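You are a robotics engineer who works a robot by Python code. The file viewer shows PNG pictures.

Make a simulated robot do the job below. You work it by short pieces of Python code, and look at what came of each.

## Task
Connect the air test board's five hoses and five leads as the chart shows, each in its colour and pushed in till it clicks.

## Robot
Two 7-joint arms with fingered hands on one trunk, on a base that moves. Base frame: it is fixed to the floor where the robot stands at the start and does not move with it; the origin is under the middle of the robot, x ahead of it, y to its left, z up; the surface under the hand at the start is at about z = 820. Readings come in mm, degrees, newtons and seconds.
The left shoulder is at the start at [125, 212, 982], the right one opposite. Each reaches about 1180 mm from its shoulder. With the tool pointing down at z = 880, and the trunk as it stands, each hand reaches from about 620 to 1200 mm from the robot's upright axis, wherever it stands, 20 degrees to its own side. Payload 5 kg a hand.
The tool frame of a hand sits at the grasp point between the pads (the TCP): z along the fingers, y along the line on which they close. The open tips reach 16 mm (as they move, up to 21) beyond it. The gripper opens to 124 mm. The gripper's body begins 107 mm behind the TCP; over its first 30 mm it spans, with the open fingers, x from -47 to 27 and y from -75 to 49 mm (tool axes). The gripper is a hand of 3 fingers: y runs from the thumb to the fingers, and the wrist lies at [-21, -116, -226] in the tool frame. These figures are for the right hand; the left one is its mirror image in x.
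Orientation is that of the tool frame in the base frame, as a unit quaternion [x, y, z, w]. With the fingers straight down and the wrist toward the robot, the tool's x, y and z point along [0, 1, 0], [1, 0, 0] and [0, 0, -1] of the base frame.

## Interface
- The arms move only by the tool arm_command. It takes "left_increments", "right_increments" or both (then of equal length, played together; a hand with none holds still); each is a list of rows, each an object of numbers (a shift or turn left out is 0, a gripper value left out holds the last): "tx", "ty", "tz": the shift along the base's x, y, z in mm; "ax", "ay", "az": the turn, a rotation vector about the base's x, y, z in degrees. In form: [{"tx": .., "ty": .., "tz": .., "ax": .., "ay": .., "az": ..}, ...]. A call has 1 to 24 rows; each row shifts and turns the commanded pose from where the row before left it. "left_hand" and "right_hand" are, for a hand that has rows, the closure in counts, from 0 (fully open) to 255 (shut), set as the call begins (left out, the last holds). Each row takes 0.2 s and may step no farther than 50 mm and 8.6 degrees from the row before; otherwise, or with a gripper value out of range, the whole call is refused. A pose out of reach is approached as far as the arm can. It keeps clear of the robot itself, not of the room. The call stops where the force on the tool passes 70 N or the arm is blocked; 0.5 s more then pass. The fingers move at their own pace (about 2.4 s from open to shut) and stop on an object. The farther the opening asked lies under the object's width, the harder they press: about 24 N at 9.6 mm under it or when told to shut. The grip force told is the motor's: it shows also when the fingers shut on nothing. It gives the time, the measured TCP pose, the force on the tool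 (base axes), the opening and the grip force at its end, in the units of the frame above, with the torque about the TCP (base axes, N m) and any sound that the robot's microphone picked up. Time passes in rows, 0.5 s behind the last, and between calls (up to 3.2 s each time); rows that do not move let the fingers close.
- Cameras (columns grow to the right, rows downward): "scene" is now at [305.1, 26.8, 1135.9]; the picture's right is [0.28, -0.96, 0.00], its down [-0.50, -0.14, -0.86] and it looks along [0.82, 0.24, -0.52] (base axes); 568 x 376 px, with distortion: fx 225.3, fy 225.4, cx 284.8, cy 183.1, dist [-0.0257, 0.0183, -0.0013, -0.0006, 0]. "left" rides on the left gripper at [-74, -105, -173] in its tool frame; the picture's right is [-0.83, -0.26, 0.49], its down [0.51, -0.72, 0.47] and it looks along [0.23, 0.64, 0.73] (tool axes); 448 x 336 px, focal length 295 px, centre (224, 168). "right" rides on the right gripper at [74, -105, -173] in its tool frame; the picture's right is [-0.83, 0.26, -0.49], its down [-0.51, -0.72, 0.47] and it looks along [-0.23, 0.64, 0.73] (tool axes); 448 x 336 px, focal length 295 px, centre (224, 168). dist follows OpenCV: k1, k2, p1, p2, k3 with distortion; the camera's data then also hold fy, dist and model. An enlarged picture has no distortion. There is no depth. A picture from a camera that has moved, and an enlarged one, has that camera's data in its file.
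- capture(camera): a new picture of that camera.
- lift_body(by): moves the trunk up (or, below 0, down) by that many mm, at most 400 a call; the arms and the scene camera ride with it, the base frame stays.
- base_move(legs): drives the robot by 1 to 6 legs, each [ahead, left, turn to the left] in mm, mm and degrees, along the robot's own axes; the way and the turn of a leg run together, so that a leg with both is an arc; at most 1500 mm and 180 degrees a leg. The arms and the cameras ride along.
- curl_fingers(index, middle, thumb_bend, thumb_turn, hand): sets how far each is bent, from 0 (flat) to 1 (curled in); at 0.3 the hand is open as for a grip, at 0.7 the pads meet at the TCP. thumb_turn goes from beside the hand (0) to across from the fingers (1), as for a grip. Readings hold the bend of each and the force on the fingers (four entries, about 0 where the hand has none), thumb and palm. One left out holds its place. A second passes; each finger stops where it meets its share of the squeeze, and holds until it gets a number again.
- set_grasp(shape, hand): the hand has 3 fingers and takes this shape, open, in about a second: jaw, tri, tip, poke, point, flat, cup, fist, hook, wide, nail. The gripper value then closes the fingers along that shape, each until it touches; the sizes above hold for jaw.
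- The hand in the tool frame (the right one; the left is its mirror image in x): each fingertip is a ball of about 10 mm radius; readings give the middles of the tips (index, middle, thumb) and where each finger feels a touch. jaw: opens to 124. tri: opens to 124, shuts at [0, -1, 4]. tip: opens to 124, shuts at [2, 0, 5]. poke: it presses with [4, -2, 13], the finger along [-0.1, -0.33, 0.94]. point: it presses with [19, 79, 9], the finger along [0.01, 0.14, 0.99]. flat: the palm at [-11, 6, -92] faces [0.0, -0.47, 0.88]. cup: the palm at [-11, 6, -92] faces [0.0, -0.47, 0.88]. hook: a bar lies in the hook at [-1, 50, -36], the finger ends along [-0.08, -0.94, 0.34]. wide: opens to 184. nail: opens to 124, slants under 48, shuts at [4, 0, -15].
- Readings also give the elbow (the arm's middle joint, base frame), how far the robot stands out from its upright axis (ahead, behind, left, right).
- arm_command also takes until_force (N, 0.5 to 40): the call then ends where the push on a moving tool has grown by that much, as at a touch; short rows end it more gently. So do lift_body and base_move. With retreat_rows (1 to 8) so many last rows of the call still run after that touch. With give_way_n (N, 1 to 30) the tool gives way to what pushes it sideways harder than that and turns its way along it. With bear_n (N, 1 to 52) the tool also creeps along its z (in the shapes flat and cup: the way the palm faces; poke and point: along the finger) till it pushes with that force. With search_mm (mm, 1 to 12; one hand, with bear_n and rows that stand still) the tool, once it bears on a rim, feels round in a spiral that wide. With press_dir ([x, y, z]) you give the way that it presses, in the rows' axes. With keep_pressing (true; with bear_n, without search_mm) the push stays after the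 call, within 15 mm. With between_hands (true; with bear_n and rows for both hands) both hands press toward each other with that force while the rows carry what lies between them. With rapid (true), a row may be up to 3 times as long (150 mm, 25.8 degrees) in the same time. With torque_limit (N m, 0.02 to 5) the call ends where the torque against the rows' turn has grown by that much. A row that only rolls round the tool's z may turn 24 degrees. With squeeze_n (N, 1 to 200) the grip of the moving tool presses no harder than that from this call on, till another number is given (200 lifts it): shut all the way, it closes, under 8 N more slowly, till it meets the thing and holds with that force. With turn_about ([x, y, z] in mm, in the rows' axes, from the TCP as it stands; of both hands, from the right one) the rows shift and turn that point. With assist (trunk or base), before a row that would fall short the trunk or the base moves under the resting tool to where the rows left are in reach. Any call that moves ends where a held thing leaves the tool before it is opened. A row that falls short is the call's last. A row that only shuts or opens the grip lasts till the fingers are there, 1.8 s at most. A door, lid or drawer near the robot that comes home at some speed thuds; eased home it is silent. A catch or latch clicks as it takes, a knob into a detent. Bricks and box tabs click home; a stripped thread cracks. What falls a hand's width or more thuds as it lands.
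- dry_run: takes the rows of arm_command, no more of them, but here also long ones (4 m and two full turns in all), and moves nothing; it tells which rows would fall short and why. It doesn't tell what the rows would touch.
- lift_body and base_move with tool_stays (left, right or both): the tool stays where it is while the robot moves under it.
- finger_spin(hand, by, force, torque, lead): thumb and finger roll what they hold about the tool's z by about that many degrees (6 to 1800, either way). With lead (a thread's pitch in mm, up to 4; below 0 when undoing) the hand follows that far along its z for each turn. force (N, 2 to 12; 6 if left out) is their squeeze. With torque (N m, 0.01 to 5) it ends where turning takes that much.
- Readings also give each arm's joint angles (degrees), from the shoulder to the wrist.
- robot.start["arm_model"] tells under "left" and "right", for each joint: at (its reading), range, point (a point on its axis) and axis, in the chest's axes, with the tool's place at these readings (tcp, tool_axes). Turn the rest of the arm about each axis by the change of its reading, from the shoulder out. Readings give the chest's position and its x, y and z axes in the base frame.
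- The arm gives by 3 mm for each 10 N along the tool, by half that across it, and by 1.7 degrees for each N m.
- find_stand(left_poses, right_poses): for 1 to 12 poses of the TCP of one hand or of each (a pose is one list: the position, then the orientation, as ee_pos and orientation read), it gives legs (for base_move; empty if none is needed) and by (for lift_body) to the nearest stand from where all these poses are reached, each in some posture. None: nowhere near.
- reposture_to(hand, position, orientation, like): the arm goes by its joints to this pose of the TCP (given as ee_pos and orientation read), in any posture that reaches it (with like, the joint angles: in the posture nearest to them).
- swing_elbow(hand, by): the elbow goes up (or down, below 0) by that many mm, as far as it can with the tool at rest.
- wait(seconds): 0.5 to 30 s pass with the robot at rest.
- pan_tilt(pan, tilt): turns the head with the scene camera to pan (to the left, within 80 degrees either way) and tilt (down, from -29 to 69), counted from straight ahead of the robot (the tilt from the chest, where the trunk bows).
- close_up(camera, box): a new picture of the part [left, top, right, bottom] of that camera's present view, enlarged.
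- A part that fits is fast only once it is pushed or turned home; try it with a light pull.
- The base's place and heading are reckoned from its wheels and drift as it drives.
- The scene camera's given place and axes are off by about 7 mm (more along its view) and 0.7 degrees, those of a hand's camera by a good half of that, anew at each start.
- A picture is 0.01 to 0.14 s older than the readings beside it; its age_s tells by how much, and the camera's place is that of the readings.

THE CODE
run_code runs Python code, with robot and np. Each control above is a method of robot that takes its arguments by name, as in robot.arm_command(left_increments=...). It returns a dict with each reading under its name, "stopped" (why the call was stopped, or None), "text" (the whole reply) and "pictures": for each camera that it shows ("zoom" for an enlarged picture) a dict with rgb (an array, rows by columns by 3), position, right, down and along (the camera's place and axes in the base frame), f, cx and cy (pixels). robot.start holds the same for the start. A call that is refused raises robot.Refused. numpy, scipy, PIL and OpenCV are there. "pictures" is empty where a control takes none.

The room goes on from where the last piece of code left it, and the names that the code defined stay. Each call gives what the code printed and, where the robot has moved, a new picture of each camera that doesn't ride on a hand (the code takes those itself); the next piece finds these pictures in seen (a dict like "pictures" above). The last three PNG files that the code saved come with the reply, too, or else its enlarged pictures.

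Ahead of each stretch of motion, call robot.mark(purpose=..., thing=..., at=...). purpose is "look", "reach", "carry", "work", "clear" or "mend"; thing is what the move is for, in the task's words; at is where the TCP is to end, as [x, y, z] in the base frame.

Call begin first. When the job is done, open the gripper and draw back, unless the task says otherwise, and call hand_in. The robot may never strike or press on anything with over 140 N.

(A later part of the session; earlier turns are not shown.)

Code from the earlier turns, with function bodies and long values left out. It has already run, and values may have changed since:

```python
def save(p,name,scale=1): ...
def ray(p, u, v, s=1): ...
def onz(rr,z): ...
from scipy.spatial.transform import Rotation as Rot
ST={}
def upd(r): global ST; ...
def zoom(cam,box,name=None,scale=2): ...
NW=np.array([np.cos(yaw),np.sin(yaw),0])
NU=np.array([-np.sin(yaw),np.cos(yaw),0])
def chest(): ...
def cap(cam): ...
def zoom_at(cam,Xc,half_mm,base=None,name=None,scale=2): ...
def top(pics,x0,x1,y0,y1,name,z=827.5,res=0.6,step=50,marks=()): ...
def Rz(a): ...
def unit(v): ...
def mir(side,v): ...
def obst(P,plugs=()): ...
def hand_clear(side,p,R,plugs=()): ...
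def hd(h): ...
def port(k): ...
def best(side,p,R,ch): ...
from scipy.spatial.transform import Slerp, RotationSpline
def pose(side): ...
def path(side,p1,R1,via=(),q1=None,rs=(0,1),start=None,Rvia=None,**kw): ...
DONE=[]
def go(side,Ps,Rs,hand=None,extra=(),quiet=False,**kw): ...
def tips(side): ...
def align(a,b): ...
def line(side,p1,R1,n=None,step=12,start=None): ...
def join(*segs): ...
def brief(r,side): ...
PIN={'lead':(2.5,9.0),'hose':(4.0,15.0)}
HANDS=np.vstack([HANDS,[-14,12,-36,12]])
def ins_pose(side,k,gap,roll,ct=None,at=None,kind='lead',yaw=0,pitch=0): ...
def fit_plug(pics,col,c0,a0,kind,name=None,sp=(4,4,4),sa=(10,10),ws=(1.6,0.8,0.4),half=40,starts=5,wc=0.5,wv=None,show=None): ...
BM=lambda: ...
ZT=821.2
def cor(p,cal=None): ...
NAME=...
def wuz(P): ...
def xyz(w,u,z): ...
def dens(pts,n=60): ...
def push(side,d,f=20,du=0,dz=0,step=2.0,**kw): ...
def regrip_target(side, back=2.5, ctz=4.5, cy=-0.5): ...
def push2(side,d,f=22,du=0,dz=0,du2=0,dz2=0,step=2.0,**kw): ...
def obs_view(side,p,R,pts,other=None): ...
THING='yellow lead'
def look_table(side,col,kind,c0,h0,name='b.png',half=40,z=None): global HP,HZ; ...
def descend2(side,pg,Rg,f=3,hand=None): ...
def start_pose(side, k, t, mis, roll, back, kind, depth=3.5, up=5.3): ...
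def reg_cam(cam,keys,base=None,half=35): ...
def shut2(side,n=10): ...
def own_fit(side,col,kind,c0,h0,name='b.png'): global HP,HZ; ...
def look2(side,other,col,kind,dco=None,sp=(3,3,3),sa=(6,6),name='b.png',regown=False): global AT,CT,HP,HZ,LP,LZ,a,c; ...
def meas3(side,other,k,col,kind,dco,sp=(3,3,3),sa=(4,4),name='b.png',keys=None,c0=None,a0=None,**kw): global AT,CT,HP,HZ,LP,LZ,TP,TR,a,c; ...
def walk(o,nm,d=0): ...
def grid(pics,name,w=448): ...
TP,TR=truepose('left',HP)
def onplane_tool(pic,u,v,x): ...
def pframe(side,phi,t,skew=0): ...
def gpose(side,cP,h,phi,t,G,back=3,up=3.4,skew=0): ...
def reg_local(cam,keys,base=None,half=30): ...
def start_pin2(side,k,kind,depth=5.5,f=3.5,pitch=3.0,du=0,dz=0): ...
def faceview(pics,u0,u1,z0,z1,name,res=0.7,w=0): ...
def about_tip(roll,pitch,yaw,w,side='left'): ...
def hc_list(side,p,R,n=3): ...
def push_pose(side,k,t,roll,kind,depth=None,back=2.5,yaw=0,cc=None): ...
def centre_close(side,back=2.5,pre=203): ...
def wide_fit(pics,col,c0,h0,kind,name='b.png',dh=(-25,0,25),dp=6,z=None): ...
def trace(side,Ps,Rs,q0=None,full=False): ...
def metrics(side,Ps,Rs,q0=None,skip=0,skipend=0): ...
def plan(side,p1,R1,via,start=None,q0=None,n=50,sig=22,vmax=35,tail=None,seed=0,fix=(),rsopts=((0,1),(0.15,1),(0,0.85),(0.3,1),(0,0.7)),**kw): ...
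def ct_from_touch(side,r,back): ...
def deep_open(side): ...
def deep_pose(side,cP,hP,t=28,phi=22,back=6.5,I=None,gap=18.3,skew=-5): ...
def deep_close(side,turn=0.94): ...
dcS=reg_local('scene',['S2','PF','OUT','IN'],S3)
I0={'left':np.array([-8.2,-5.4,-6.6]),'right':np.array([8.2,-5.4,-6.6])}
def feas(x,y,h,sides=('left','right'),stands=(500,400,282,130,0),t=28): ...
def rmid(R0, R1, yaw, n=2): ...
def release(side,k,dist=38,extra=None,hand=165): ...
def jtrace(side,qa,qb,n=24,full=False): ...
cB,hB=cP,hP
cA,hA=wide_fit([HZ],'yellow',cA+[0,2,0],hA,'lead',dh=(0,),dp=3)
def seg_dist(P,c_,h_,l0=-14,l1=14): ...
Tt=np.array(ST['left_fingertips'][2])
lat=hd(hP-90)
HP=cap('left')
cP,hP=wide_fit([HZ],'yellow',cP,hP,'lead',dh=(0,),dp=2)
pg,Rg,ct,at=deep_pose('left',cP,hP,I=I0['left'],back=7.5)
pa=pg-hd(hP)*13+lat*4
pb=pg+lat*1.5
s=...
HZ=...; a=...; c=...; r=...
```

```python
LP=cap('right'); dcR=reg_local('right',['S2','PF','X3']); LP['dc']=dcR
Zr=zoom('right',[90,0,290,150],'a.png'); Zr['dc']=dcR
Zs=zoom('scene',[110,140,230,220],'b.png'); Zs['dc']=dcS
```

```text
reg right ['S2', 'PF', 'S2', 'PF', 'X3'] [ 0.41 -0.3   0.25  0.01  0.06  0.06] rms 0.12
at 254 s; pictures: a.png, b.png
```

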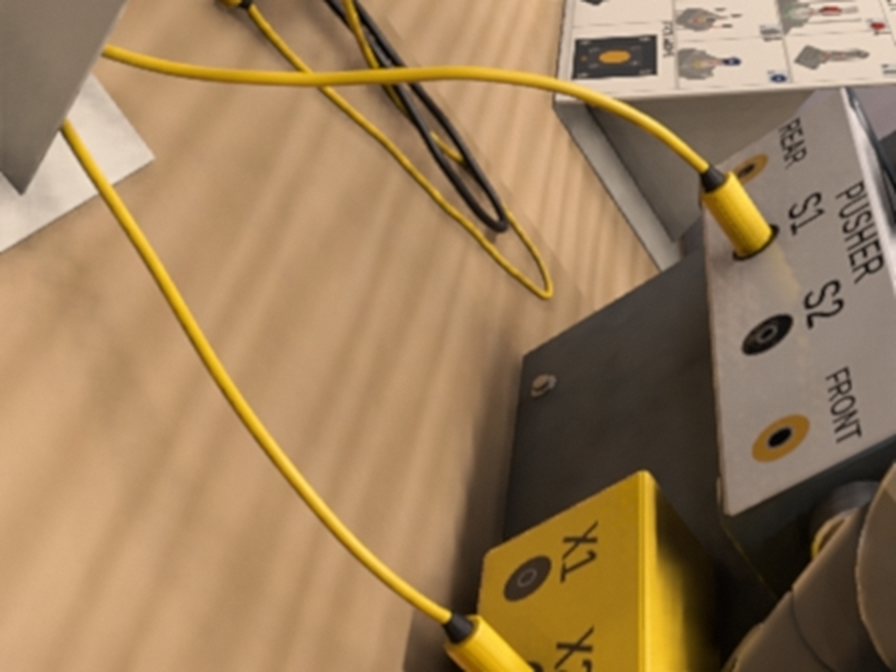

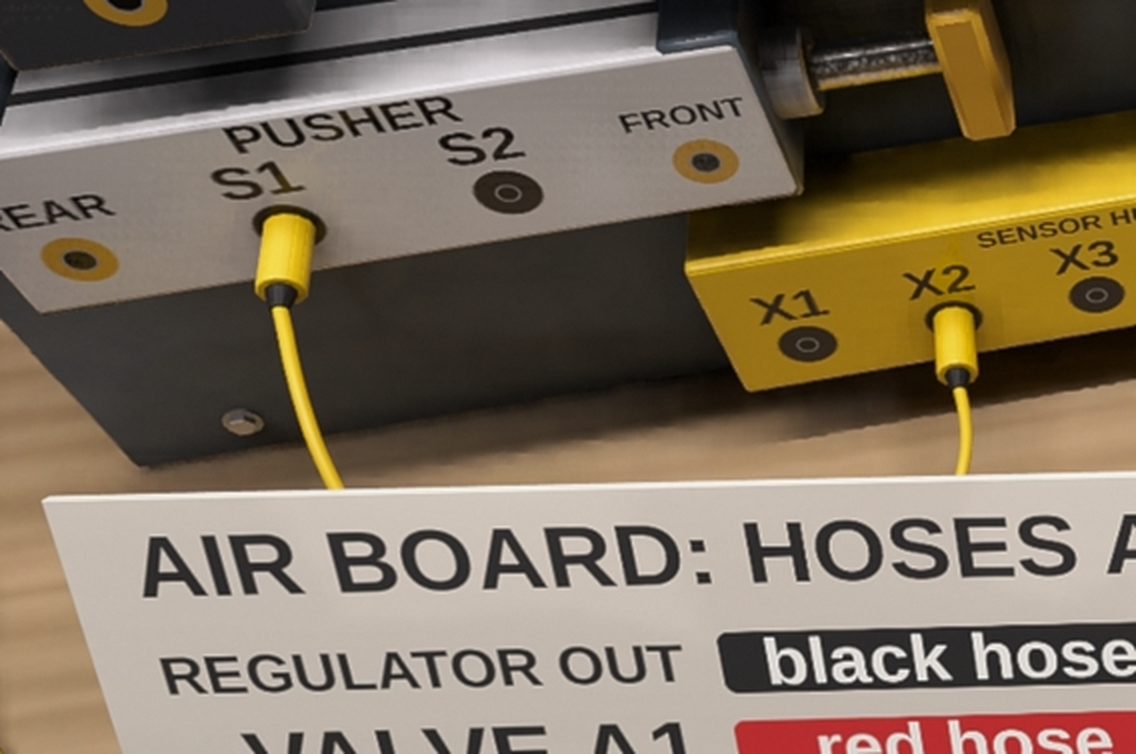

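```python
def onu(rr,u):
    o,d=rr; return o+d*((xyz(0,u,0)-o)@NU)/(d@NU)
pts=[onu(ray(cor(Zr),x,y,2),u) for (x,y),u in zip([(705,168),(640,115),(560,86),(450,73),(310,79),(190,72),(105,52)],[548,545,540,535,528,522,517])]
print([wuz(x).round() for x in pts])
CAB={'S1':dens(pts,25),'X2':dens([xyz(-37,353,883),xyz(-70,362,870),xyz(-120,400,835),xyz(-180,455,824)],15)}
_obst0=obst if '_obst0' not in globals() else _obst0
USECAB=True
def obst(P,plugs=()):
    o=_obst0(P,plugs)
    if USECAB and CAB:
        C=np.vstack(list(CAB.values())); o['cable']=np.linalg.norm(np.asarray(P)[...,None,:]-C,axis=-1).min(-1)-3+10
    return o
CT=np.array([-3.3,-17.4,4.2]); AT=unit(np.array([0.9,0.12,0.42]))
for roll in (0,10,20,30):
    for gap in (9,-11):
        ps,Rs_=ins_pose('left','X1',gap,roll); b=best('left',ps,Rs_,chest()); print(roll,gap,hand_clear('left',ps,Rs_,DONE),b[:3])
```

```text
[array([-36., 548., 981.]), array([-67., 545., 971.]), array([-92., 540., 953.]), array([-118.,  535.,  925.]), array([-144.,  528.,  885.]), array([-169.,  522.,  855.]), array([-190.,  517.,  838.])]
0 9 {'table': (82, 11), 'board': (13, 13), 'chart': (23, 16), 'plugs': (16, 12), 'cable': (30, 12)} (25, 11, array([ 113.,   50., -136.,  105.,   50.,   -5.,    3.]))
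0 -11 {'table': (82, 11), 'board': (-7, 13), 'chart': (43, 16), 'plugs': (16, 12), 'cable': (33, 12)} (37, 18, array([ 107.,   51., -129.,  102.,   78.,   -9.,  -28.]))
10 9 {'table': (78, 11), 'board': (14, 13), 'chart': (23, 16), 'plugs': (26, 12), 'cable': (40, 12)} (28, 10, array([ 111.,   52., -137.,  103.,   55.,    6.,   -1.]))
10 -11 {'table': (78, 11), 'board': (-4, 13), 'chart': (43, 16), 'plugs': (26, 12), 'cable': (42, 12)} (41, 18, array([ 106.,   54., -129.,  100.,    7.,    6.,   45.]))
20 9 {'table': (74, 11), 'board': (16, 13), 'chart': (39, 14), 'plugs': (24, 0), 'cable': (31, 0)} (47, 44, array([  83.,   62., -102.,  100.,  -17.,   13.,   62.]))
20 -11 {'table': (74, 11), 'board': (2, 13), 'chart': (57, 14), 'plugs': (9, 0), 'cable': (24, 0)} (57, 27, array([  97.,   57., -120.,   97.,   21.,   14.,   30.]))
30 9 {'table': (68, 11), 'board': (15, 13), 'chart': (51, 14), 'plugs': (14, 0), 'cable': (11, 0)} (72, 47, array([  79.,   62., -100.,   97.,   12.,   21.,   35.]))
30 -11 {'table': (68, 11), 'board': (-2, 13), 'chart': (68, 14), 'plugs': (-5, 0), 'cable': (1, 0)} (76, 47, array([  80.,   60., -100.,   94.,   11.,   23.,   37.]))
at 254 s; pictures: none, as the robot has not moved
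```

```python
ROLL=19
pi_,Ri=ins_pose('left','X1',9,ROLL); p,R=pose('left')
RM=Rz(np.radians(12))@ins_pose('left','X1',9,8)[1]; pM=xyz(-85,690,985)
hnow=np.degrees(np.arctan2(*(R@AT)[1::-1])); yawtot=(17-hnow)%360-360; print(hnow,yawtot)
s1=plan('left',pM,RM,[p+[30,30,70],np.array([850,850,985.])],Rvia=rmid(R,RM,yawtot),vmax=30,wmax=8.55,ease=1.0,n=40,sig=25,rsopts=((0,1),))
Q=trace('left',*s1); print(Q.round()[::3])
s2=plan('left',pi_,Ri,[xyz(-60,560,1050),xyz(-50,420,1010)],start=(pM,RM),q0=Q[-1],vmax=28,n=50,sig=15)
```

```text
-139.93028313472362 -203.06971686527638
rs (0, 1) via [array([-208.,  773.,  972.]), array([-120.,  846., 1021.])]
n 25 {'table': (35, 12, 'r0'), 'board': (38, 14, 'r5'), 'margin': (7, 6, 'r5'), 'self': (53, 0, 'r25')} dq 28 q [ 80.  89. -89. 106. 132. -27. -90.]
n 25 {'table': (35, 12, 'r0'), 'board': (38, 14, 'r5'), 'margin': (7, 6, 'r5'), 'self': (53, 0, 'r25')} dq 28 q [ 80.  89. -89. 106. 132. -27. -90.]
[[  72.   71.  -82.   90.   94.  -97.  142.]
 [  76.   71.  -83.   95.   82. -104.  126.]
 [  80.   72.  -86.  102.   68. -107.  108.]
 [  83.   75.  -88.  109.   54. -104.   89.]
 [  84.   81.  -89.  117.   41.  -92.   72.]
 [  84.   87.  -90.  122.   33.  -73.   56.]
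 [  83.   93.  -91.  122.   33.  -48.   37.]
 [  81.   95.  -89.  116.   56.  -24.    1.]
 [  80.   91.  -89.  108.  121.  -23.  -76.]]
rs (0, 0.7) via [array([ -59.,  570., 1077.]), array([ -65.,  502., 1041.])]
n 15 {'board': (16, 13, 'r15'), 'chart': (22, 14, 'r13'), 'plugs': (26, 11, 'r9'), 'cable': (34, 0, 'r15'), 'arm-chart': (44, 0, 'r15'), 'margin': (28, 5, 'r9'), 'self': (51, 0, 'r3')} dq 3 q [ 73.  62. -88. 101. 134. -15. -93.]
at 254 s; pictures: none, as the robot has not moved
```

```python
r=go('left',s1[0][:25],s1[1][:25])
S3=cap('scene'); save(zoom('scene',[20,130,200,280]),'a.png'); save(zoom('right',[90,0,290,150]),'b.png'); save(cap('left'),'c.png')
```

```text
t 259.0 stop:  []
 p [887.4, 783.3, 989.3] F [-0.2, -1.1, -0.7] M [-0.01, -0.01, 0.01] open 15.4 grip 14.4
 q [78.4, 91.0, -87.1, 107.7, 121.9, -23.1, -76.8] el [347.8, 972.3, 1341.7] tips [[-8.7, -7.3, -7.7], [12.5, -3.9, -57.0], [-9.0, -32.5, 6.9]] ff [13.8, 0.1, 0.0, 0.0, 13.6, 0.0] touch [[-13.1, -12.2, 1.5], None, [-9.8, -26.8, 2.6]]
at 259 s; pictures: scene, a.png, b.png, c.png
```

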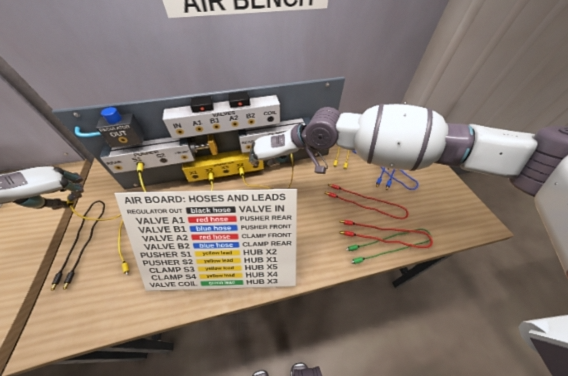

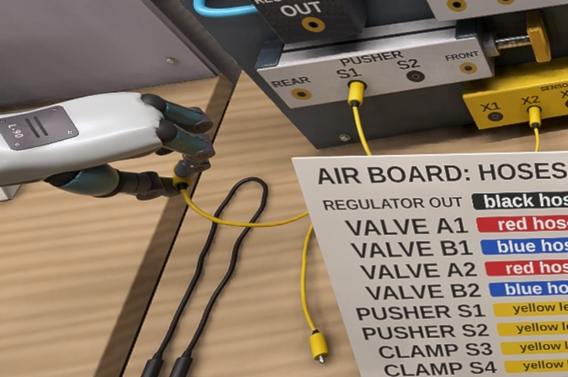

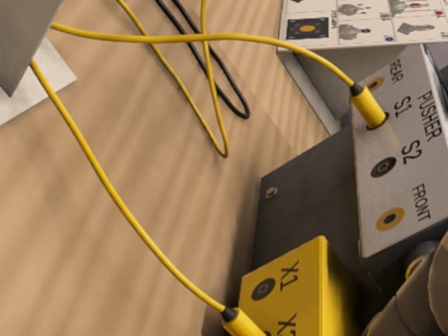

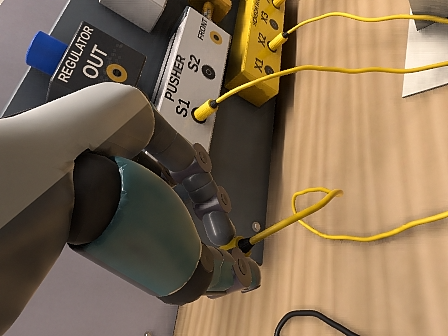

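```python
s2=plan('left',pi_,Ri,[xyz(-62,590,1070),xyz(-62,480,1035)],vmax=28,n=30,sig=10)
r=go('left',*s2)
dcR=reg_local('right',['X3','X5','PF'])
meas3('left','right','X1','yellow','lead',dcR,sp=(2,2,2),sa=(6,5))
save(cap('right'),'a.png')
```

```text
rs (0, 0.85) via [array([ -65.,  598., 1073.]), array([ -60.,  489., 1029.])]
n 15 {'board': (16, 13, 'r15'), 'chart': (22, 14, 'r13'), 'plugs': (25, 11, 'r10'), 'cable': (34, 0, 'r15'), 'arm-chart': (43, 0, 'r15'), 'margin': (32, 4, 'r5'), 'self': (53, 0, 'r3')} dq 3 q [ 69.  62. -83. 100. 128. -17. -89.]
t 262.5 stop:  []
 p [974.3, 481.2, 893.2] F [1.1, 0.9, 0.8] M [-0.02, 0.02, 0.0] open 15.4 grip 13.8
 q [69.5, 62.0, -83.8, 100.7, 130.3, -16.2, -90.7] el [538.8, 898.6, 1215.4] tips [[-8.7, -7.3, -7.7], [12.5, -3.9, -57.0], [-9.0, -32.5, 6.9]] ff [13.8, 0.1, 0.0, 0.1, 13.7, 0.0] touch [[-12.8, -12.0, 0.8], None, [-9.7, -25.6, 2.6]]
reg right ['X3', 'X5', 'PF'] [ 0.48 -0.28  0.12  0.01  0.04  0.07] rms 0.25
reg left ['B1', 'A2', 'B1', 'A2', 'B2', 'A2', 'B2', 'COIL', 'CR', 'S3', 'CR', 'S3', 'X3', 'X5'] [ 0.88  0.05 -1.04 -0.03 -0.   -0.07] rms 0.79
true-read [-1.13  0.68 -0.51]
fit shift [-1.33 -0.47  0.17 -1.35  1.25] score 0.36 2nd [-0.01 -0.01 -0.01 -0.01  0.04]
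tip-port: w -11.85 u 0.57 z -0.50 axis yaw -1.4 pitch 1.4
CT [ -4.56 -17.07   3.64] AT [0.9  0.15 0.41]
at 263 s; pictures: scene, b.png, a.png
```

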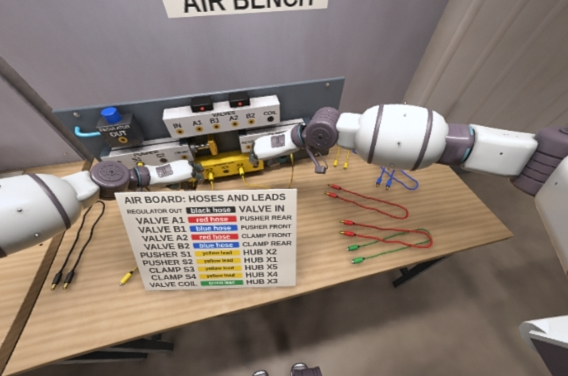

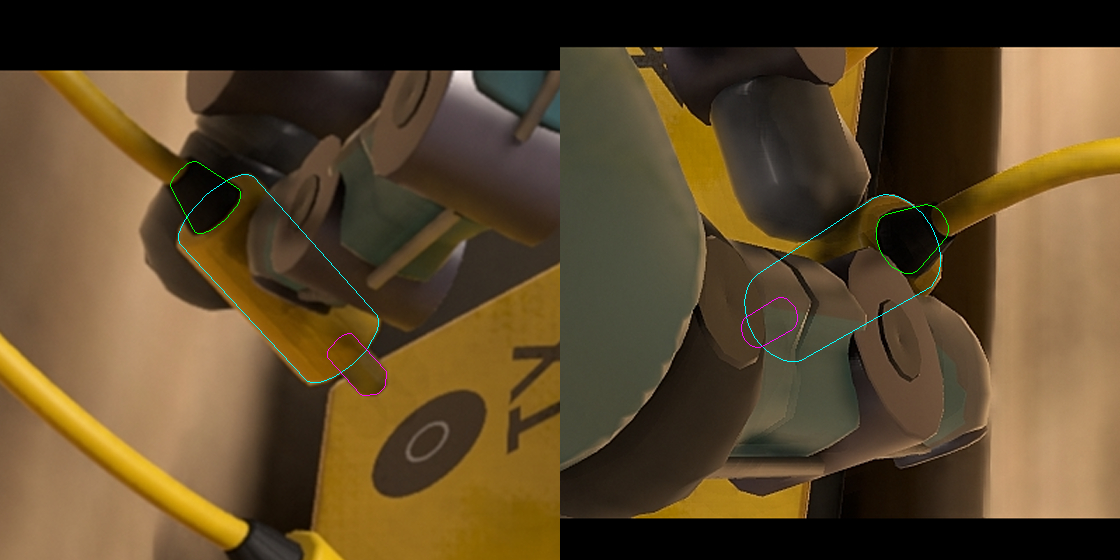

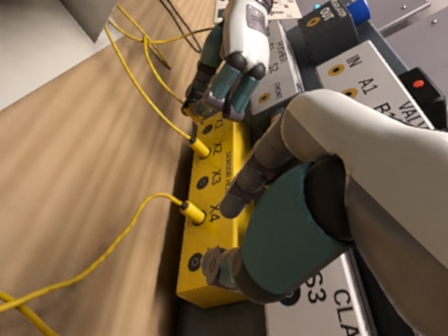

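```python
def tighten(side):
    global CT,AT
    m0=np.mean(np.array(ST[side+'_fingertips'])[[0,2]],0)
    r=upd(robot.curl_fingers(hand=side,thumb_bend=0.72,index=0.84)); brief(r,side)
    CT=CT+np.mean(np.array(ST[side+'_fingertips'])[[0,2]],0)-m0; return r
robot.mark(purpose='work',thing='yellow lead into HUB X1',at=list((pose('left')[0]+NW*20).round()))
r=tighten('left')
dcR=reg_local('right',['X1','X3'])
meas3('left','right','X1','yellow','lead',dcR,sp=(2,2,2),sa=(5,5))
def aim_pose(side,k,kind,w,droll=0,pitch=0.5,yaw=0,du=0,dz=0):
    tgt=unit(NW+NU*np.tan(np.radians(yaw))+np.array([0,0,np.tan(np.radians(pitch))])); tip=c+a*(14+PIN[kind][1])
    dR=Rot.from_rotvec(tgt*np.radians(droll)*(-1 if side=='left' else 1)).as_matrix()@align(a,tgt)
    return port(k)+NW*w+NU*du+[0,0,dz]+dR@(TP-tip),dR@TR
for dr in (0,4,8):
    for pit,yaw in ((0.5,0),(2,-1.5)):
        P_,R_=aim_pose('left','X1','lead',11,dr,pit,yaw); hc=hand_clear('left',P_,R_,DONE); print(dr,pit,hc_list('left',P_,R_),hc['plugs'],hc['cable'])
```

```text
t 263.5 stop:  []
 p [974.4, 481.0, 892.9] F [0.8, -0.6, 0.2] M [0.0, -0.03, -0.03] open 13.1 grip 19.5
 q [69.5, 62.0, -83.8, 100.7, 130.3, -16.1, -90.7] el [538.8, 898.6, 1215.4] tips [[-9.2, -0.3, -5.6], [12.5, -3.9, -57.0], [-9.5, -25.9, 5.2]] ff [19.4, 0.1, 0.0, 0.0, 19.0, 0.0] touch [[-9.1, -5.2, 0.9], None, [-8.4, -19.3, 4.3]]
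reg right ['X1', 'X3'] [ 0.32 -0.31  0.18  0.01  0.05  0.02] rms 0.13
reg left ['B1', 'A2', 'B1', 'A2', 'B2', 'A2', 'B2', 'COIL', 'CR', 'S3', 'CR', 'S3', 'X3', 'X5'] [ 0.77 -0.05 -1.01 -0.06  0.02 -0.06] rms 0.50
true-read [-1.11  0.68 -0.49]
fit shift [ 0.83 -0.06 -0.45  3.1   0.35] score 0.33 2nd [ 0.01  0.01 -0.01  0.09 -0.07]
tip-port: w -10.48 u -4.90 z 1.14 axis yaw 1.7 pitch 1.7
CT [ -4.48 -10.25   4.58] AT [0.92 0.1  0.39]
0 0.5 [(13, -1.0), (7, 0.9), (17, 4.2)] (5, 0) (21, 0)
0 2 [(13, -0.1), (7, 4.0), (17, 5.2)] (4, 0) (19, 0)
4 0.5 [(13, 0.7), (7, 0.9), (17, 4.1)] (-2, 0) (11, 0)
4 2 [(13, 1.4), (7, 3.9), (17, 5.1)] (-4, 0) (9, 0)
8 0.5 [(7, 0.9), (13, 1.4), (17, 3.9)] (-9, 0) (4, 0)
8 2 [(13, 2.7), (7, 3.7), (17, 4.8)] (-10, 0) (2, 0)
at 264 s; pictures: scene, b.png
```

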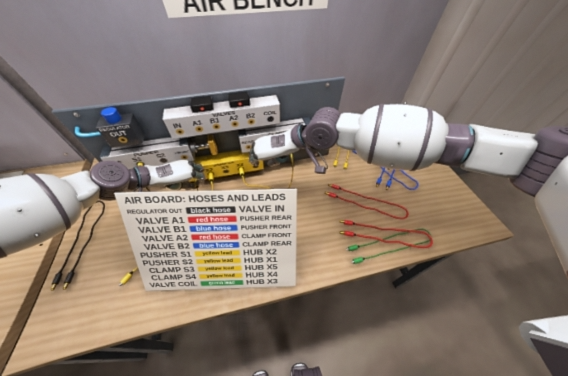

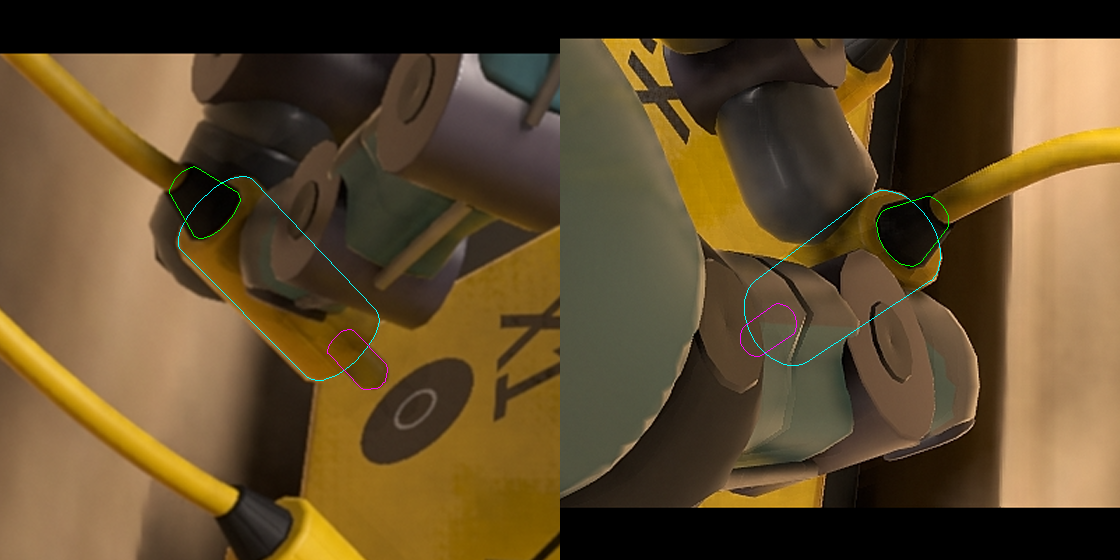

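```python
def start3(side,k,kind,depth=6,f=5,gap=3.5,**kw):
    pa,Ra=aim_pose(side,k,kind,-gap,**kw); pb=pa+NW*(gap+depth)
    robot.mark(purpose='work',thing=THING+' into '+NAME[k],at=list(pb.round()))
    n1=max(2,int(np.linalg.norm(pa-TP)/5))
    r=go(side,*join(line(side,pa,Ra,n1,start=(TP,TR)),line(side,pb,Ra,int(np.ceil((gap+depth)/1.8)),start=(pa,Ra))),until_force=f); print(' F',np.array(r[side+'_force'])@BM()); return r
r=start3('left','X1','lead',droll=2,pitch=2.3,yaw=-1.3)
dcR=reg_local('right',['X3','X5','PF'])
meas3('left','right','X1','yellow','lead',dcR,sp=(2,2,2),sa=(4,4))
```

```text
t 265.9 stop: stopped in row 8 (left hand): the force on the tool changed by as much as was asked; the commanded pose now lies on the row's line, as far along as the tool got []
 p [987.1, 488.5, 892.3] F [-0.3, 0.2, -0.3] M [0.02, -0.03, -0.02] open 12.9 grip 19.8
 q [64.4, 60.4, -76.0, 96.2, 135.3, -23.1, -98.6] el [534.6, 887.2, 1189.9] tips [[-9.2, -0.3, -5.6], [12.5, -3.9, -57.0], [-9.7, -25.9, 5.3]] ff [20.9, 0.0, 0.1, 0.0, 19.0, 0.1] touch [[-10.5, -4.1, 1.0], None, [-9.9, -17.6, 5.3]]
 F [-0.28  0.23 -0.3 ]
reg right ['X3', 'X5', 'PF'] [ 0.35 -0.25  0.18  0.01  0.04  0.06] rms 0.13
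reg left ['B1', 'A2', 'B1', 'A2', 'B2', 'A2', 'B2', 'COIL', 'B2', 'COIL', 'CR', 'S3', 'CR', 'S3', 'S3', 'X3', 'X5'] [ 0.53  0.49 -0.45 -0.07  0.11 -0.07] rms 0.18
true-read [-0.43  0.72 -1.05]
fit shift [-0.78 -0.94  0.67  0.62 -0.75] score 0.34 2nd [-0.02 -0.01  0.02  0.04  0.13]
tip-port: w 3.13 u -0.50 z 0.28 axis yaw -0.5 pitch 1.4
CT [-5.21 -9.21  4.02] AT [0.91 0.09 0.39]
at 266 s; pictures: scene, b.png
```

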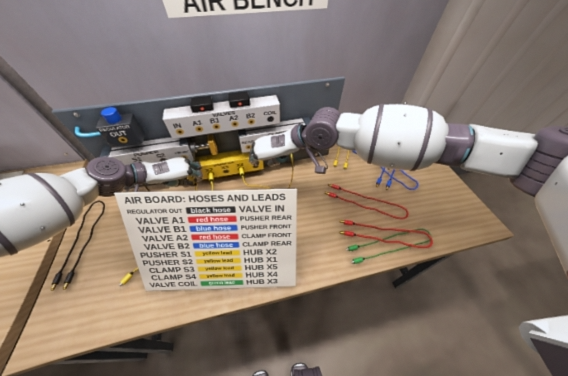

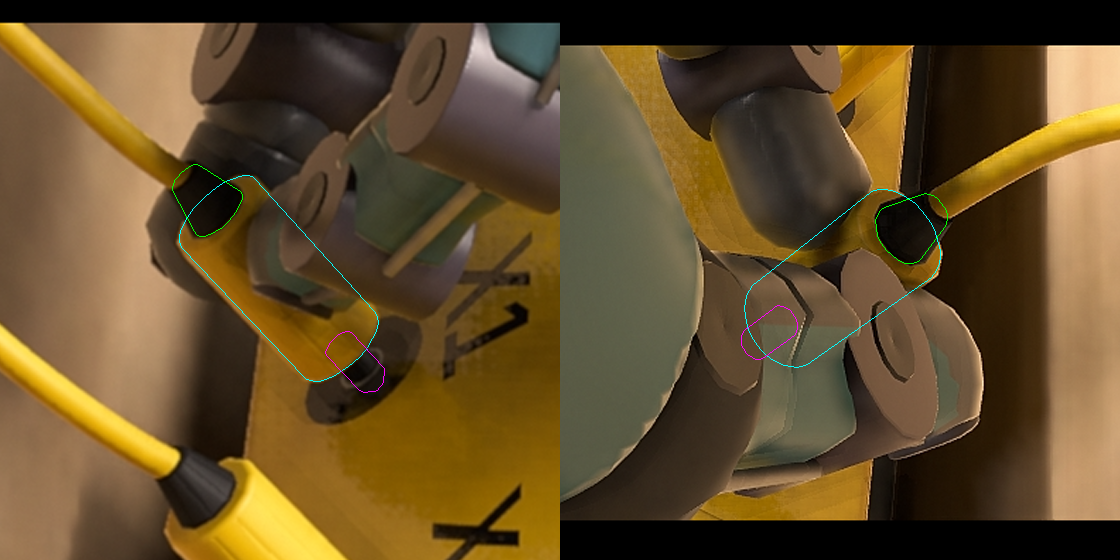

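```python
robot.mark(purpose='work',thing='yellow lead: push home in HUB X1',at=list((pose('left')[0]+NW*8).round()))
r=push2('left',13,f=22,dz=0.3,du2=0.5); print(r.get('left_touch'))
dcR=reg_local('right',['X3','X5','PF'])
meas3('left','right','X1','yellow','lead',dcR,sp=(3,2,2),sa=(4,4))
```

```text
stop None ['heard: snap'] F(wuz) [-15.13   0.37   0.2 ] M [0.06, -0.04, 0.03] open 13.0 grip 23.0 p [994.8, 489.5, 893.0] tips [-9.3, -0.3, -5.9] [-10.3, -26.3, 5.7] ff [20.9, 4.7, 0.0, 0.0, 21.0, 0.0]
[[-10.5, -3.9, 1.9], [22.0, 11.1, -30.2], [-10.9, -18.8, 4.3]]
reg right ['X3', 'X5', 'PF'] [-0.7  -0.6  -0.6   0.08 -0.04  0.04] rms 0.10
reg left ['A1', 'B1', 'A2', 'B1', 'A2', 'B1', 'A2', 'B2', 'A2', 'B2', 'COIL', 'CR', 'S3', 'CR', 'S3', 'S3', 'X3', 'X5'] [ 1.02  0.58 -0.9  -0.11  0.05 -0.01] rms 0.21
true-read [-0.76  1.16 -1.22]
fit shift [-1.41 -0.66 -0.28  0.83 -2.69] score 0.31 2nd [ 0.01 -0.03 -0.2   0.02 -0.95]
tip-port: w 9.22 u -0.07 z -0.54 axis yaw 0.3 pitch -1.2
CT [-6.75 -8.84  3.92] AT [0.9  0.06 0.43]
at 268 s; pictures: scene, b.png
```

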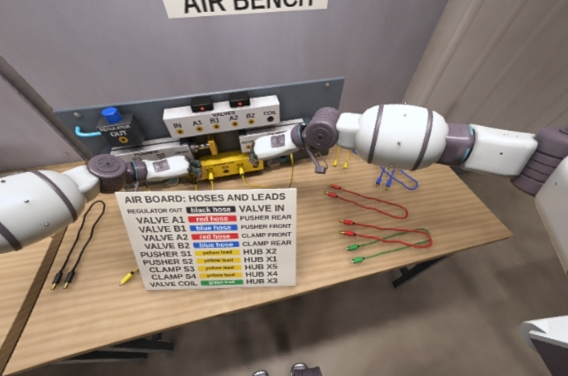

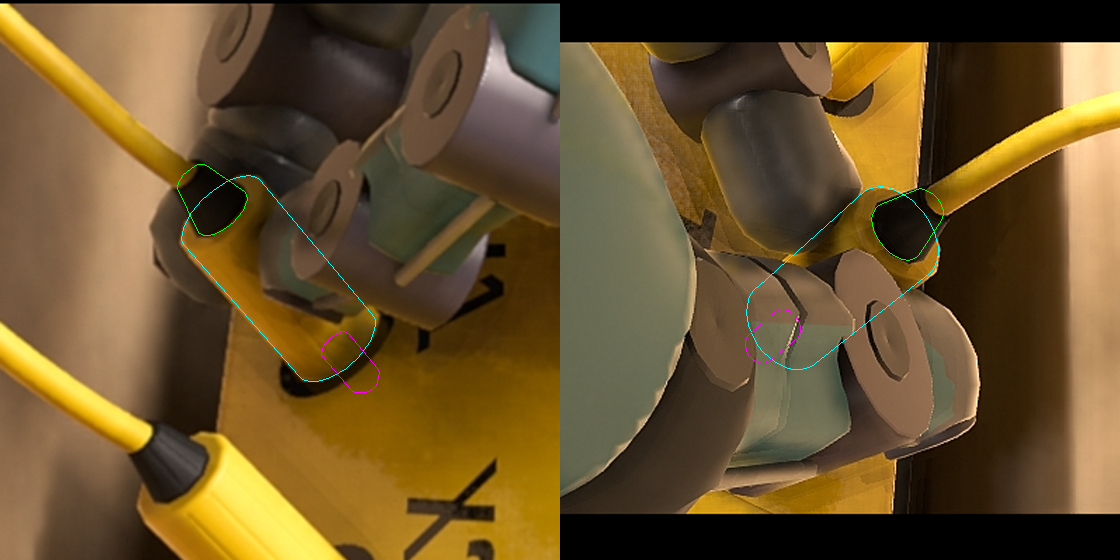

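```python
HANDS[17]=[-12.5,11,-37,12]
def pull(side,k,r,want=3.5):
    F=-(np.array(r[side+'_force'])@NW); d=(F+want)/1.8
    robot.mark(purpose='work',thing=THING+': light pull at '+NAME[k],at=list((pose(side)[0]-NW*5).round()))
    r=push(side,-d,f=min(40,F+7),step=2.8); return r
r=pull('left','X1',r); DONE.append('X1')
S3=cap('scene'); dcS=reg_local('scene',['OUT','IN','A1','X3'],S3); S3['dc']=dcS
c0=onz(ray(cor(S3),127,277),828.2); print(c0); SZ=zoom_at('scene',c0,45,S3); SZ['dc']=dcS
cP,hP=wide_fit([SZ],'yellow',c0,150,'lead')
Z1=zoom('scene',[30,170,190,310]); Z1['dc']=dcS
top([Z1],600,1000,560,940,'a.png',res=0.5)
feas(cP[0],cP[1],hP,sides=('left',))
```

```text
stop None [] F(wuz) [ 5.74  1.28 -1.  ] M [0.0, -0.03, -0.03] open 12.8 grip 21.5 p [993.6, 491.4, 893.1] tips [-9.0, 1.4, -5.2] [-9.8, -25.9, 6.0] ff [21.6, 0.1, 0.1, 0.0, 20.9, 0.1]
reg scene ['OUT', 'IN', 'A1', 'IN', 'A1', 'X3'] [ 0.21 -0.24 -0.26 -0.03 -0.01 -0.01] rms 0.33
[692.1  676.94 828.2 ]
plug [686.79 676.89 828.23] heading 142.3 score 0.61
(np.float64(686.7873429967096), np.float64(676.8933830687091), np.float64(142.28993509494202)) left board (181, 16) chart (-32, 16) 500:24/10 400:26/12 282:28/16 130:28/25 0:27/36
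at 269 s; pictures: scene, b.png, a.png
```

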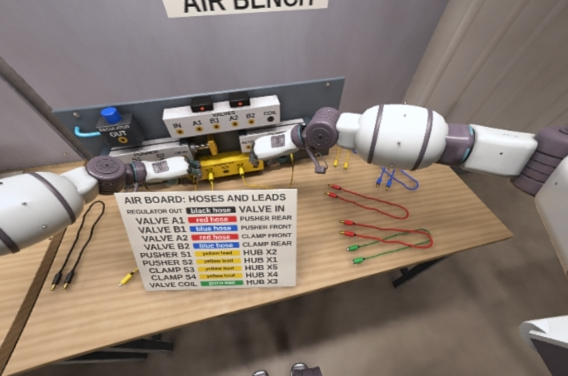

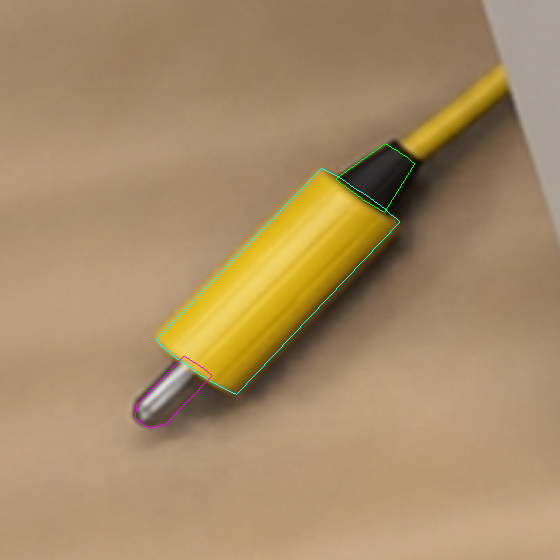

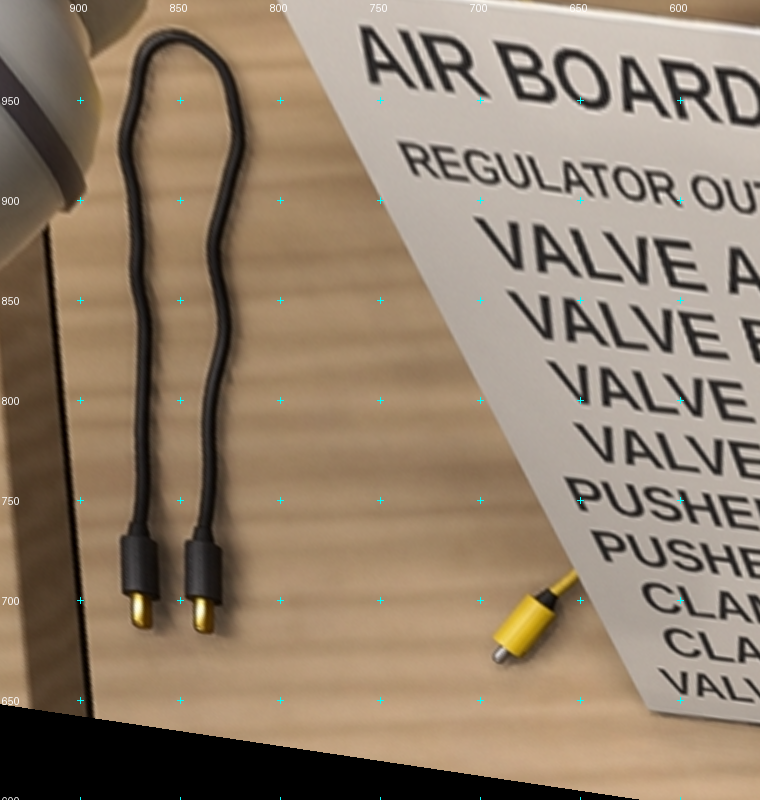

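```python
for t in (-12,-8,-4,0):
    pg,Rg,_,_=deep_pose('left',cP,hP,I=I0['left'],t=t,back=2); b=best('left',pg,Rg,chest()); print(t,hand_clear('left',pg,Rg,DONE),b[:3])
for x,y,h in ((730,740,142),(740,750,160),(720,750,170),(750,740,175),(760,760,150)):
    pg,Rg,_,_=deep_pose('left',np.array([x,y,ZT+7]),h,I=I0['left']); b=best('left',pg,Rg,chest()); hc=hand_clear('left',pg,Rg,DONE); print(x,y,h,hc['chart'],hc['board'],hc['cable'],b[:3])
save(zoom('right',[90,0,230,105]),'a.png')
```

```text
-12 {'table': (3, 13), 'board': (237, 8), 'chart': (57, 14), 'plugs': (229, 6), 'cable': (155, 12)} (53, 18, array([ -8.,  26.,  20., 126.,  29., -91.,  49.]))
-8 {'table': (4, 12), 'board': (235, 8), 'chart': (43, 14), 'plugs': (223, 14), 'cable': (155, 12)} (70, 17, array([ -8.,  31.,  16., 127.,  28., -93.,  53.]))
-4 {'table': (4, 12), 'board': (232, 8), 'chart': (29, 14), 'plugs': (212, 14), 'cable': (153, 11)} (68, 18, array([ -6.,  31.,  14., 126.,  26., -97.,  54.]))
0 {'table': (5, 12), 'board': (230, 8), 'chart': (14, 14), 'plugs': (202, 14), 'cable': (151, 11)} (131, 18, array([ -6.,  45.,   6., 126.,  31., -95.,  67.]))
730 740 142 (22, 16) (133, 16) (48, 14) (62, 23, array([  81.,   70., -102.,  110.,   56.,  -92.,   92.]))
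740 750 160 (61, 16) (88, 14) (45, 14) (90, 26, array([  92.,   69., -114.,  105.,   69.,  -89.,  104.]))
720 750 170 (72, 16) (94, 14) (70, 14) (105, 25, array([  92.,   71., -114.,  106.,   73.,  -90.,  112.]))
750 740 175 (79, 16) (60, 14) (61, 14) (102, 25, array([  93.,   68., -113.,  102.,   77.,  -90.,  115.]))
760 760 150 (61, 16) (85, 14) (33, 14) (87, 27, array([  93.,   68., -114.,  104.,   64.,  -88.,   96.]))
at 269 s; pictures: a.png
```

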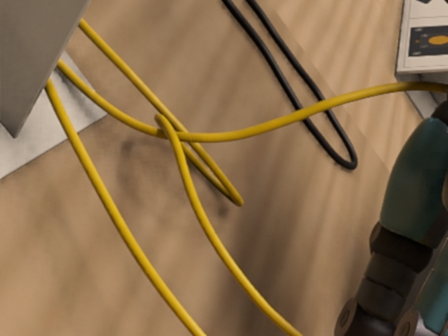

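```python
r=release('left','X1',dist=34)
CAB['X1']=dens([xyz(-37,408,883),xyz(-70,425,872),xyz(-110,480,865),xyz(-140,525,875)],12)
pg,Rg,ct,at=deep_pose('left',cP,hP,I=I0['left'],t=-5,back=2); p,R=pose('left')
RM=Rz(np.radians(15))@R; RM=Rz(np.radians(15))@ins_pose('left','X1',9,10)[1]; pM=xyz(-70,620,1050)
ph=pg+[0,0,24]
s=plan('left',ph,Rg,[xyz(-55,440,1040),xyz(-60,640,1120),xyz(-230,800,1000)],Rvia=[R]+rmid(RM,Rg,hP-20,1)[:0]+[RM]+rmid(RM,Rg,hP-20,3),vmax=45,wmax=8.5,ease=1.2,n=50,sig=20,tail=(pg,Rg),rsopts=((0,1),(0.1,1)))
```

```text
t 270.7 stop:  []
 p [966.8, 502.4, 919.0] F [0.0, -0.5, 0.8] M [-0.07, -0.06, 0.0] open 47.9 grip 0.1
 q [64.4, 64.3, -74.9, 100.7, 133.6, -23.4, -95.5] el [514.7, 908.7, 1211.3] tips [[-1.7, 33.9, 5.2], [12.5, -3.9, -57.0], [-1.5, -33.6, 3.4]] ff [0.0, 0.0, 0.0, 0.0, 0.1, 0.0] touch None
rs (0.1, 1) via [array([ -76.,  453., 1042.]), array([ -65.,  634., 1119.]), array([-206.,  762., 1025.])]
n 22 {'table': (28, 12, 'r22'), 'board': (21, 13, 'r0'), 'chart': (28, 14, 'r1'), 'plugs': (33, 1, 'r0'), 'cable': (46, 1, 'r0'), 'margin': (15, 4, 'r21'), 'self': (49, 0, 'r4')} dq 19 q [ 66.  88. -91. 128.  45. -60. 104.]
at 271 s; pictures: scene
```

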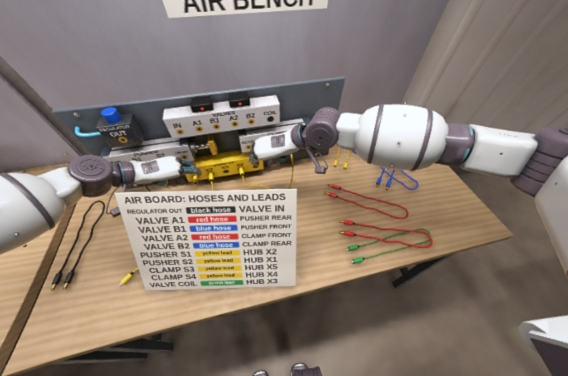

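```python
robot.mark(purpose='reach',thing='yellow lead (plug for PUSHER S2)',at=list(pg.round()))
r=deep_open('left')
r=go('left',*s)
HP=cap('left'); HZ=zoom_at('left',cP,45,HP); cP,hP=wide_fit([HZ],'yellow',cP,hP,'lead',dh=(0,),dp=3)
pg,Rg,ct,at=deep_pose('left',cP,hP,I=I0['left'],t=-5,back=2); print(pg-pose('left')[0]); trace('left',*line('left',pg,Rg,3))
save(HP,'a.png')
```

```text
272.0 [0.76, 0.93, 0.57, 0.94] [[-8.4, -5.5, -5.9], [12.5, -3.9, -57.0], [-14.0, -45.5, 4.3]]
t 276.8 stop:  []
 p [698.3, 698.4, 848.7] F [-0.3, 0.0, -0.2] M [-0.02, -0.05, 0.03] open 26.1 grip 0.1
 q [59.9, 87.8, -84.4, 128.3, 44.9, -59.7, 104.1] el [363.3, 970.9, 1317.3] tips [[-6.5, -6.4, -6.0], [12.5, -3.9, -57.0], [-14.0, -45.5, 4.3]] ff [0.0, 0.0, 0.0, 0.0, 0.0, 0.0] touch None
plug [686.84 678.83 828.18] heading 139.4 score 0.50
[ -1.44   0.12 -26.33]
n 3 {'table': (4, 12, 'r3'), 'chart': (34, 14, 'r3'), 'margin': (15, 4, 'r0')} dq 1 q [ 59.  86. -86. 126.  43. -57. 102.]
at 277 s; pictures: scene, b.png, a.png
```

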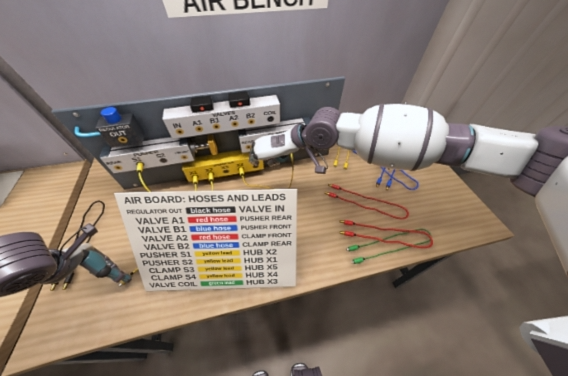

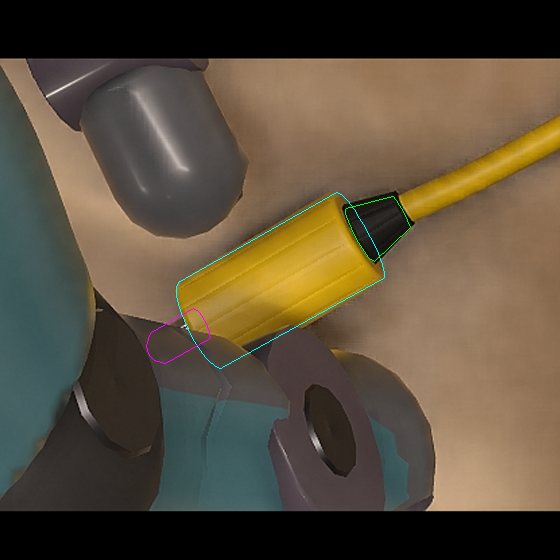

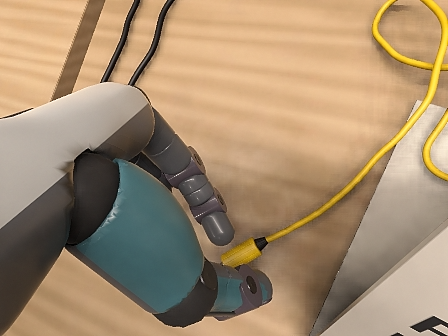

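```python
r=descend2('left',pg,Rg,f=2)
r=deep_close('left')
if r['left_grip_force']>5:
    cN=np.array([738,746,ZT+7]); hN=158
    p,R=pose('left'); dR=Rz(np.radians(hN-hP)); pN=cN+dR@(p-cP); RN=dR@R
    robot.mark(purpose='carry',thing='yellow lead: plug clear of the chart',at=list(pN.round()))
    s=path('left',pN+[0,0,1],RN,via=[p+[0,5,16],pN+[0,-3,16]],vmax=16); trace('left',*s)
    r=go('left',*s)
    save(cap('left'),'a.png')
```

```text
t 279.6 stop: stopped in row 11 (left hand): the force on the tool changed by as much as was asked; the commanded pose now lies on the row's line, as far along as the tool go []
 p [695.6, 697.9, 820.4] F [-0.8, 0.0, 1.4] M [-0.03, -0.02, 0.01] open 24.8 grip 1.0
 q [58.1, 86.0, -85.2, 125.6, 43.7, -56.8, 101.4] el [372.0, 965.7, 1304.8] tips [[-7.6, -6.7, -6.4], [12.5, -3.9, -57.0], [-14.0, -45.5, 4.3]] ff [1.9, 0.1, 0.0, 0.0, 0.0, 0.0] touch [[-6.9, -3.4, 1.9], None, None]
 tips z 8.3 13.7 vs plan [-1.3 -0.6 -2. ]
t 280.7 stop:  []
 p [694.5, 696.6, 823.8] F [-2.4, -2.6, 6.9] M [-0.18, 0.07, -0.04] open 14.8 grip 14.9
 q [58.2, 86.2, -85.1, 125.7, 44.3, -56.7, 101.1] el [373.4, 966.9, 1305.7] tips [[-8.3, -4.1, -7.7], [12.5, -3.9, -57.0], [-8.3, -30.5, 7.7]] ff [13.0, 0.1, 0.0, 0.0, 17.3, 0.0] touch [[-11.0, -10.2, 0.9], None, [-7.5, -23.6, 5.3]]
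[0.76, 0.93, 0.7, 0.98] [12.    8.04]
n 8 {'table': (5, 12, 'r0'), 'chart': (36, 14, 'r0'), 'margin': (18, 4, 'r0')} dq 1 q [ 60.  86. -83. 118.  51. -58. 110.]
t 282.7 stop:  []
 p [739.8, 765.4, 823.9] F [-1.6, -3.5, 7.2] M [-0.13, 0.03, -0.05] open 13.7 grip 15.8
 q [58.7, 86.1, -81.9, 117.7, 50.5, -58.7, 110.1] el [373.4, 967.8, 1307.5] tips [[-8.7, -2.6, -5.6], [12.5, -3.9, -57.0], [-7.9, -28.0, 6.4]] ff [13.6, 0.0, 0.1, 0.0, 17.8, 0.0] touch [[-10.1, -6.5, -0.2], None, [-9.0, -20.7, 5.2]]
at 283 s; pictures: scene, a.png
```

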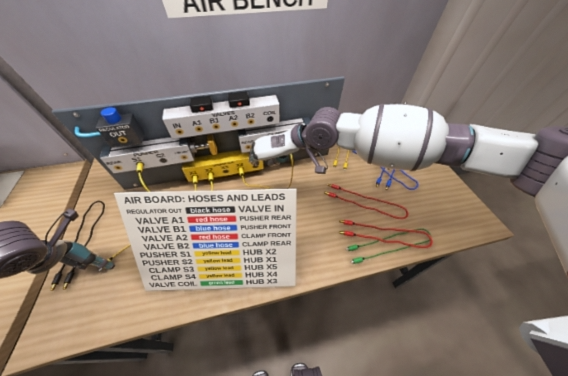

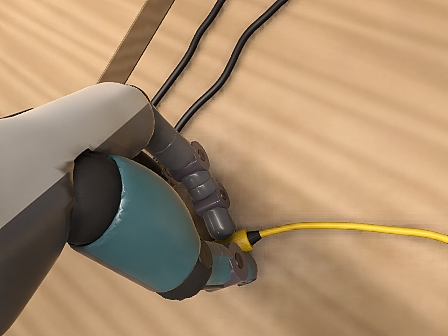

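```python
robot.mark(purpose='reach',thing='yellow lead (plug for PUSHER S2)',at=list((cN+[0,0,5]).round()))
p,R=pose('left'); AT=at; ct_,_=ct_from_touch('left',r,2); c0=p+R@ct_; c0[2]=ZT+7
r=deep_open('left')
HP=cap('left'); HZ=zoom_at('left',c0,45,HP); cP,hP=wide_fit([HZ],'yellow',c0,hN,'lead',dh=(-8,8),dp=3)
pg,Rg,ct,at=deep_pose('left',cP,hP,I=I0['left'],back=7.5)
I_=I0['left']; Iw0=p+R@I_; Iw1=pg+Rg@I_+[0,0,12]
Rs_=Slerp([0,1],Rot.from_matrix([R,Rg]))(np.linspace(0,1,7)).as_matrix(); Ps_=np.array([Iw0+(Iw1-Iw0)*np.array([f,f,min(1,2.2*f)])-Rr@I_ for f,Rr in zip(np.linspace(0,1,7),Rs_)])
trace('left',Ps_,Rs_)
r=go('left',Ps_,Rs_)
HP=cap('left'); HZ=zoom_at('left',cP,45,HP); cP,hP=wide_fit([HZ],'yellow',cP,hP,'lead',dh=(0,),dp=3)
pg,Rg,ct,at=deep_pose('left',cP,hP,I=I0['left'],back=7.5); print(pg-pose('left')[0])
```

```text
283.9 [0.76, 0.93, 0.52, 0.94] [[-8.0, -6.6, -7.5], [12.5, -3.9, -57.0], [-15.2, -47.9, 3.9]]
plug [734.66 747.31 828.21] heading 136.2 score 0.11
n 6 {'table': (5, 12, 'r0'), 'chart': (21, 16, 'r6'), 'margin': (19, 6, 'r6')} dq 6 q [ 67.  71. -83. 111.  51. -96.  84.]
t 285.8 stop:  []
 p [747.6, 765.1, 836.4] F [-0.8, 0.7, -0.1] M [-0.01, 0.01, -0.03] open 26.7 grip 0.1
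 q [67.9, 70.9, -84.1, 111.2, 50.6, -95.2, 83.7] el [481.2, 932.0, 1242.3] tips [[-8.0, -6.6, -7.5], [12.5, -3.9, -57.0], [-13.9, -45.2, 4.2]] ff [0.0, 0.0, 0.0, 0.0, 0.1, 0.0] touch None
plug [732.1  747.88 828.22] heading 117.1 score 0.44
[ 2.4  -4.36 -8.54]
at 286 s; pictures: scene, b.png
```

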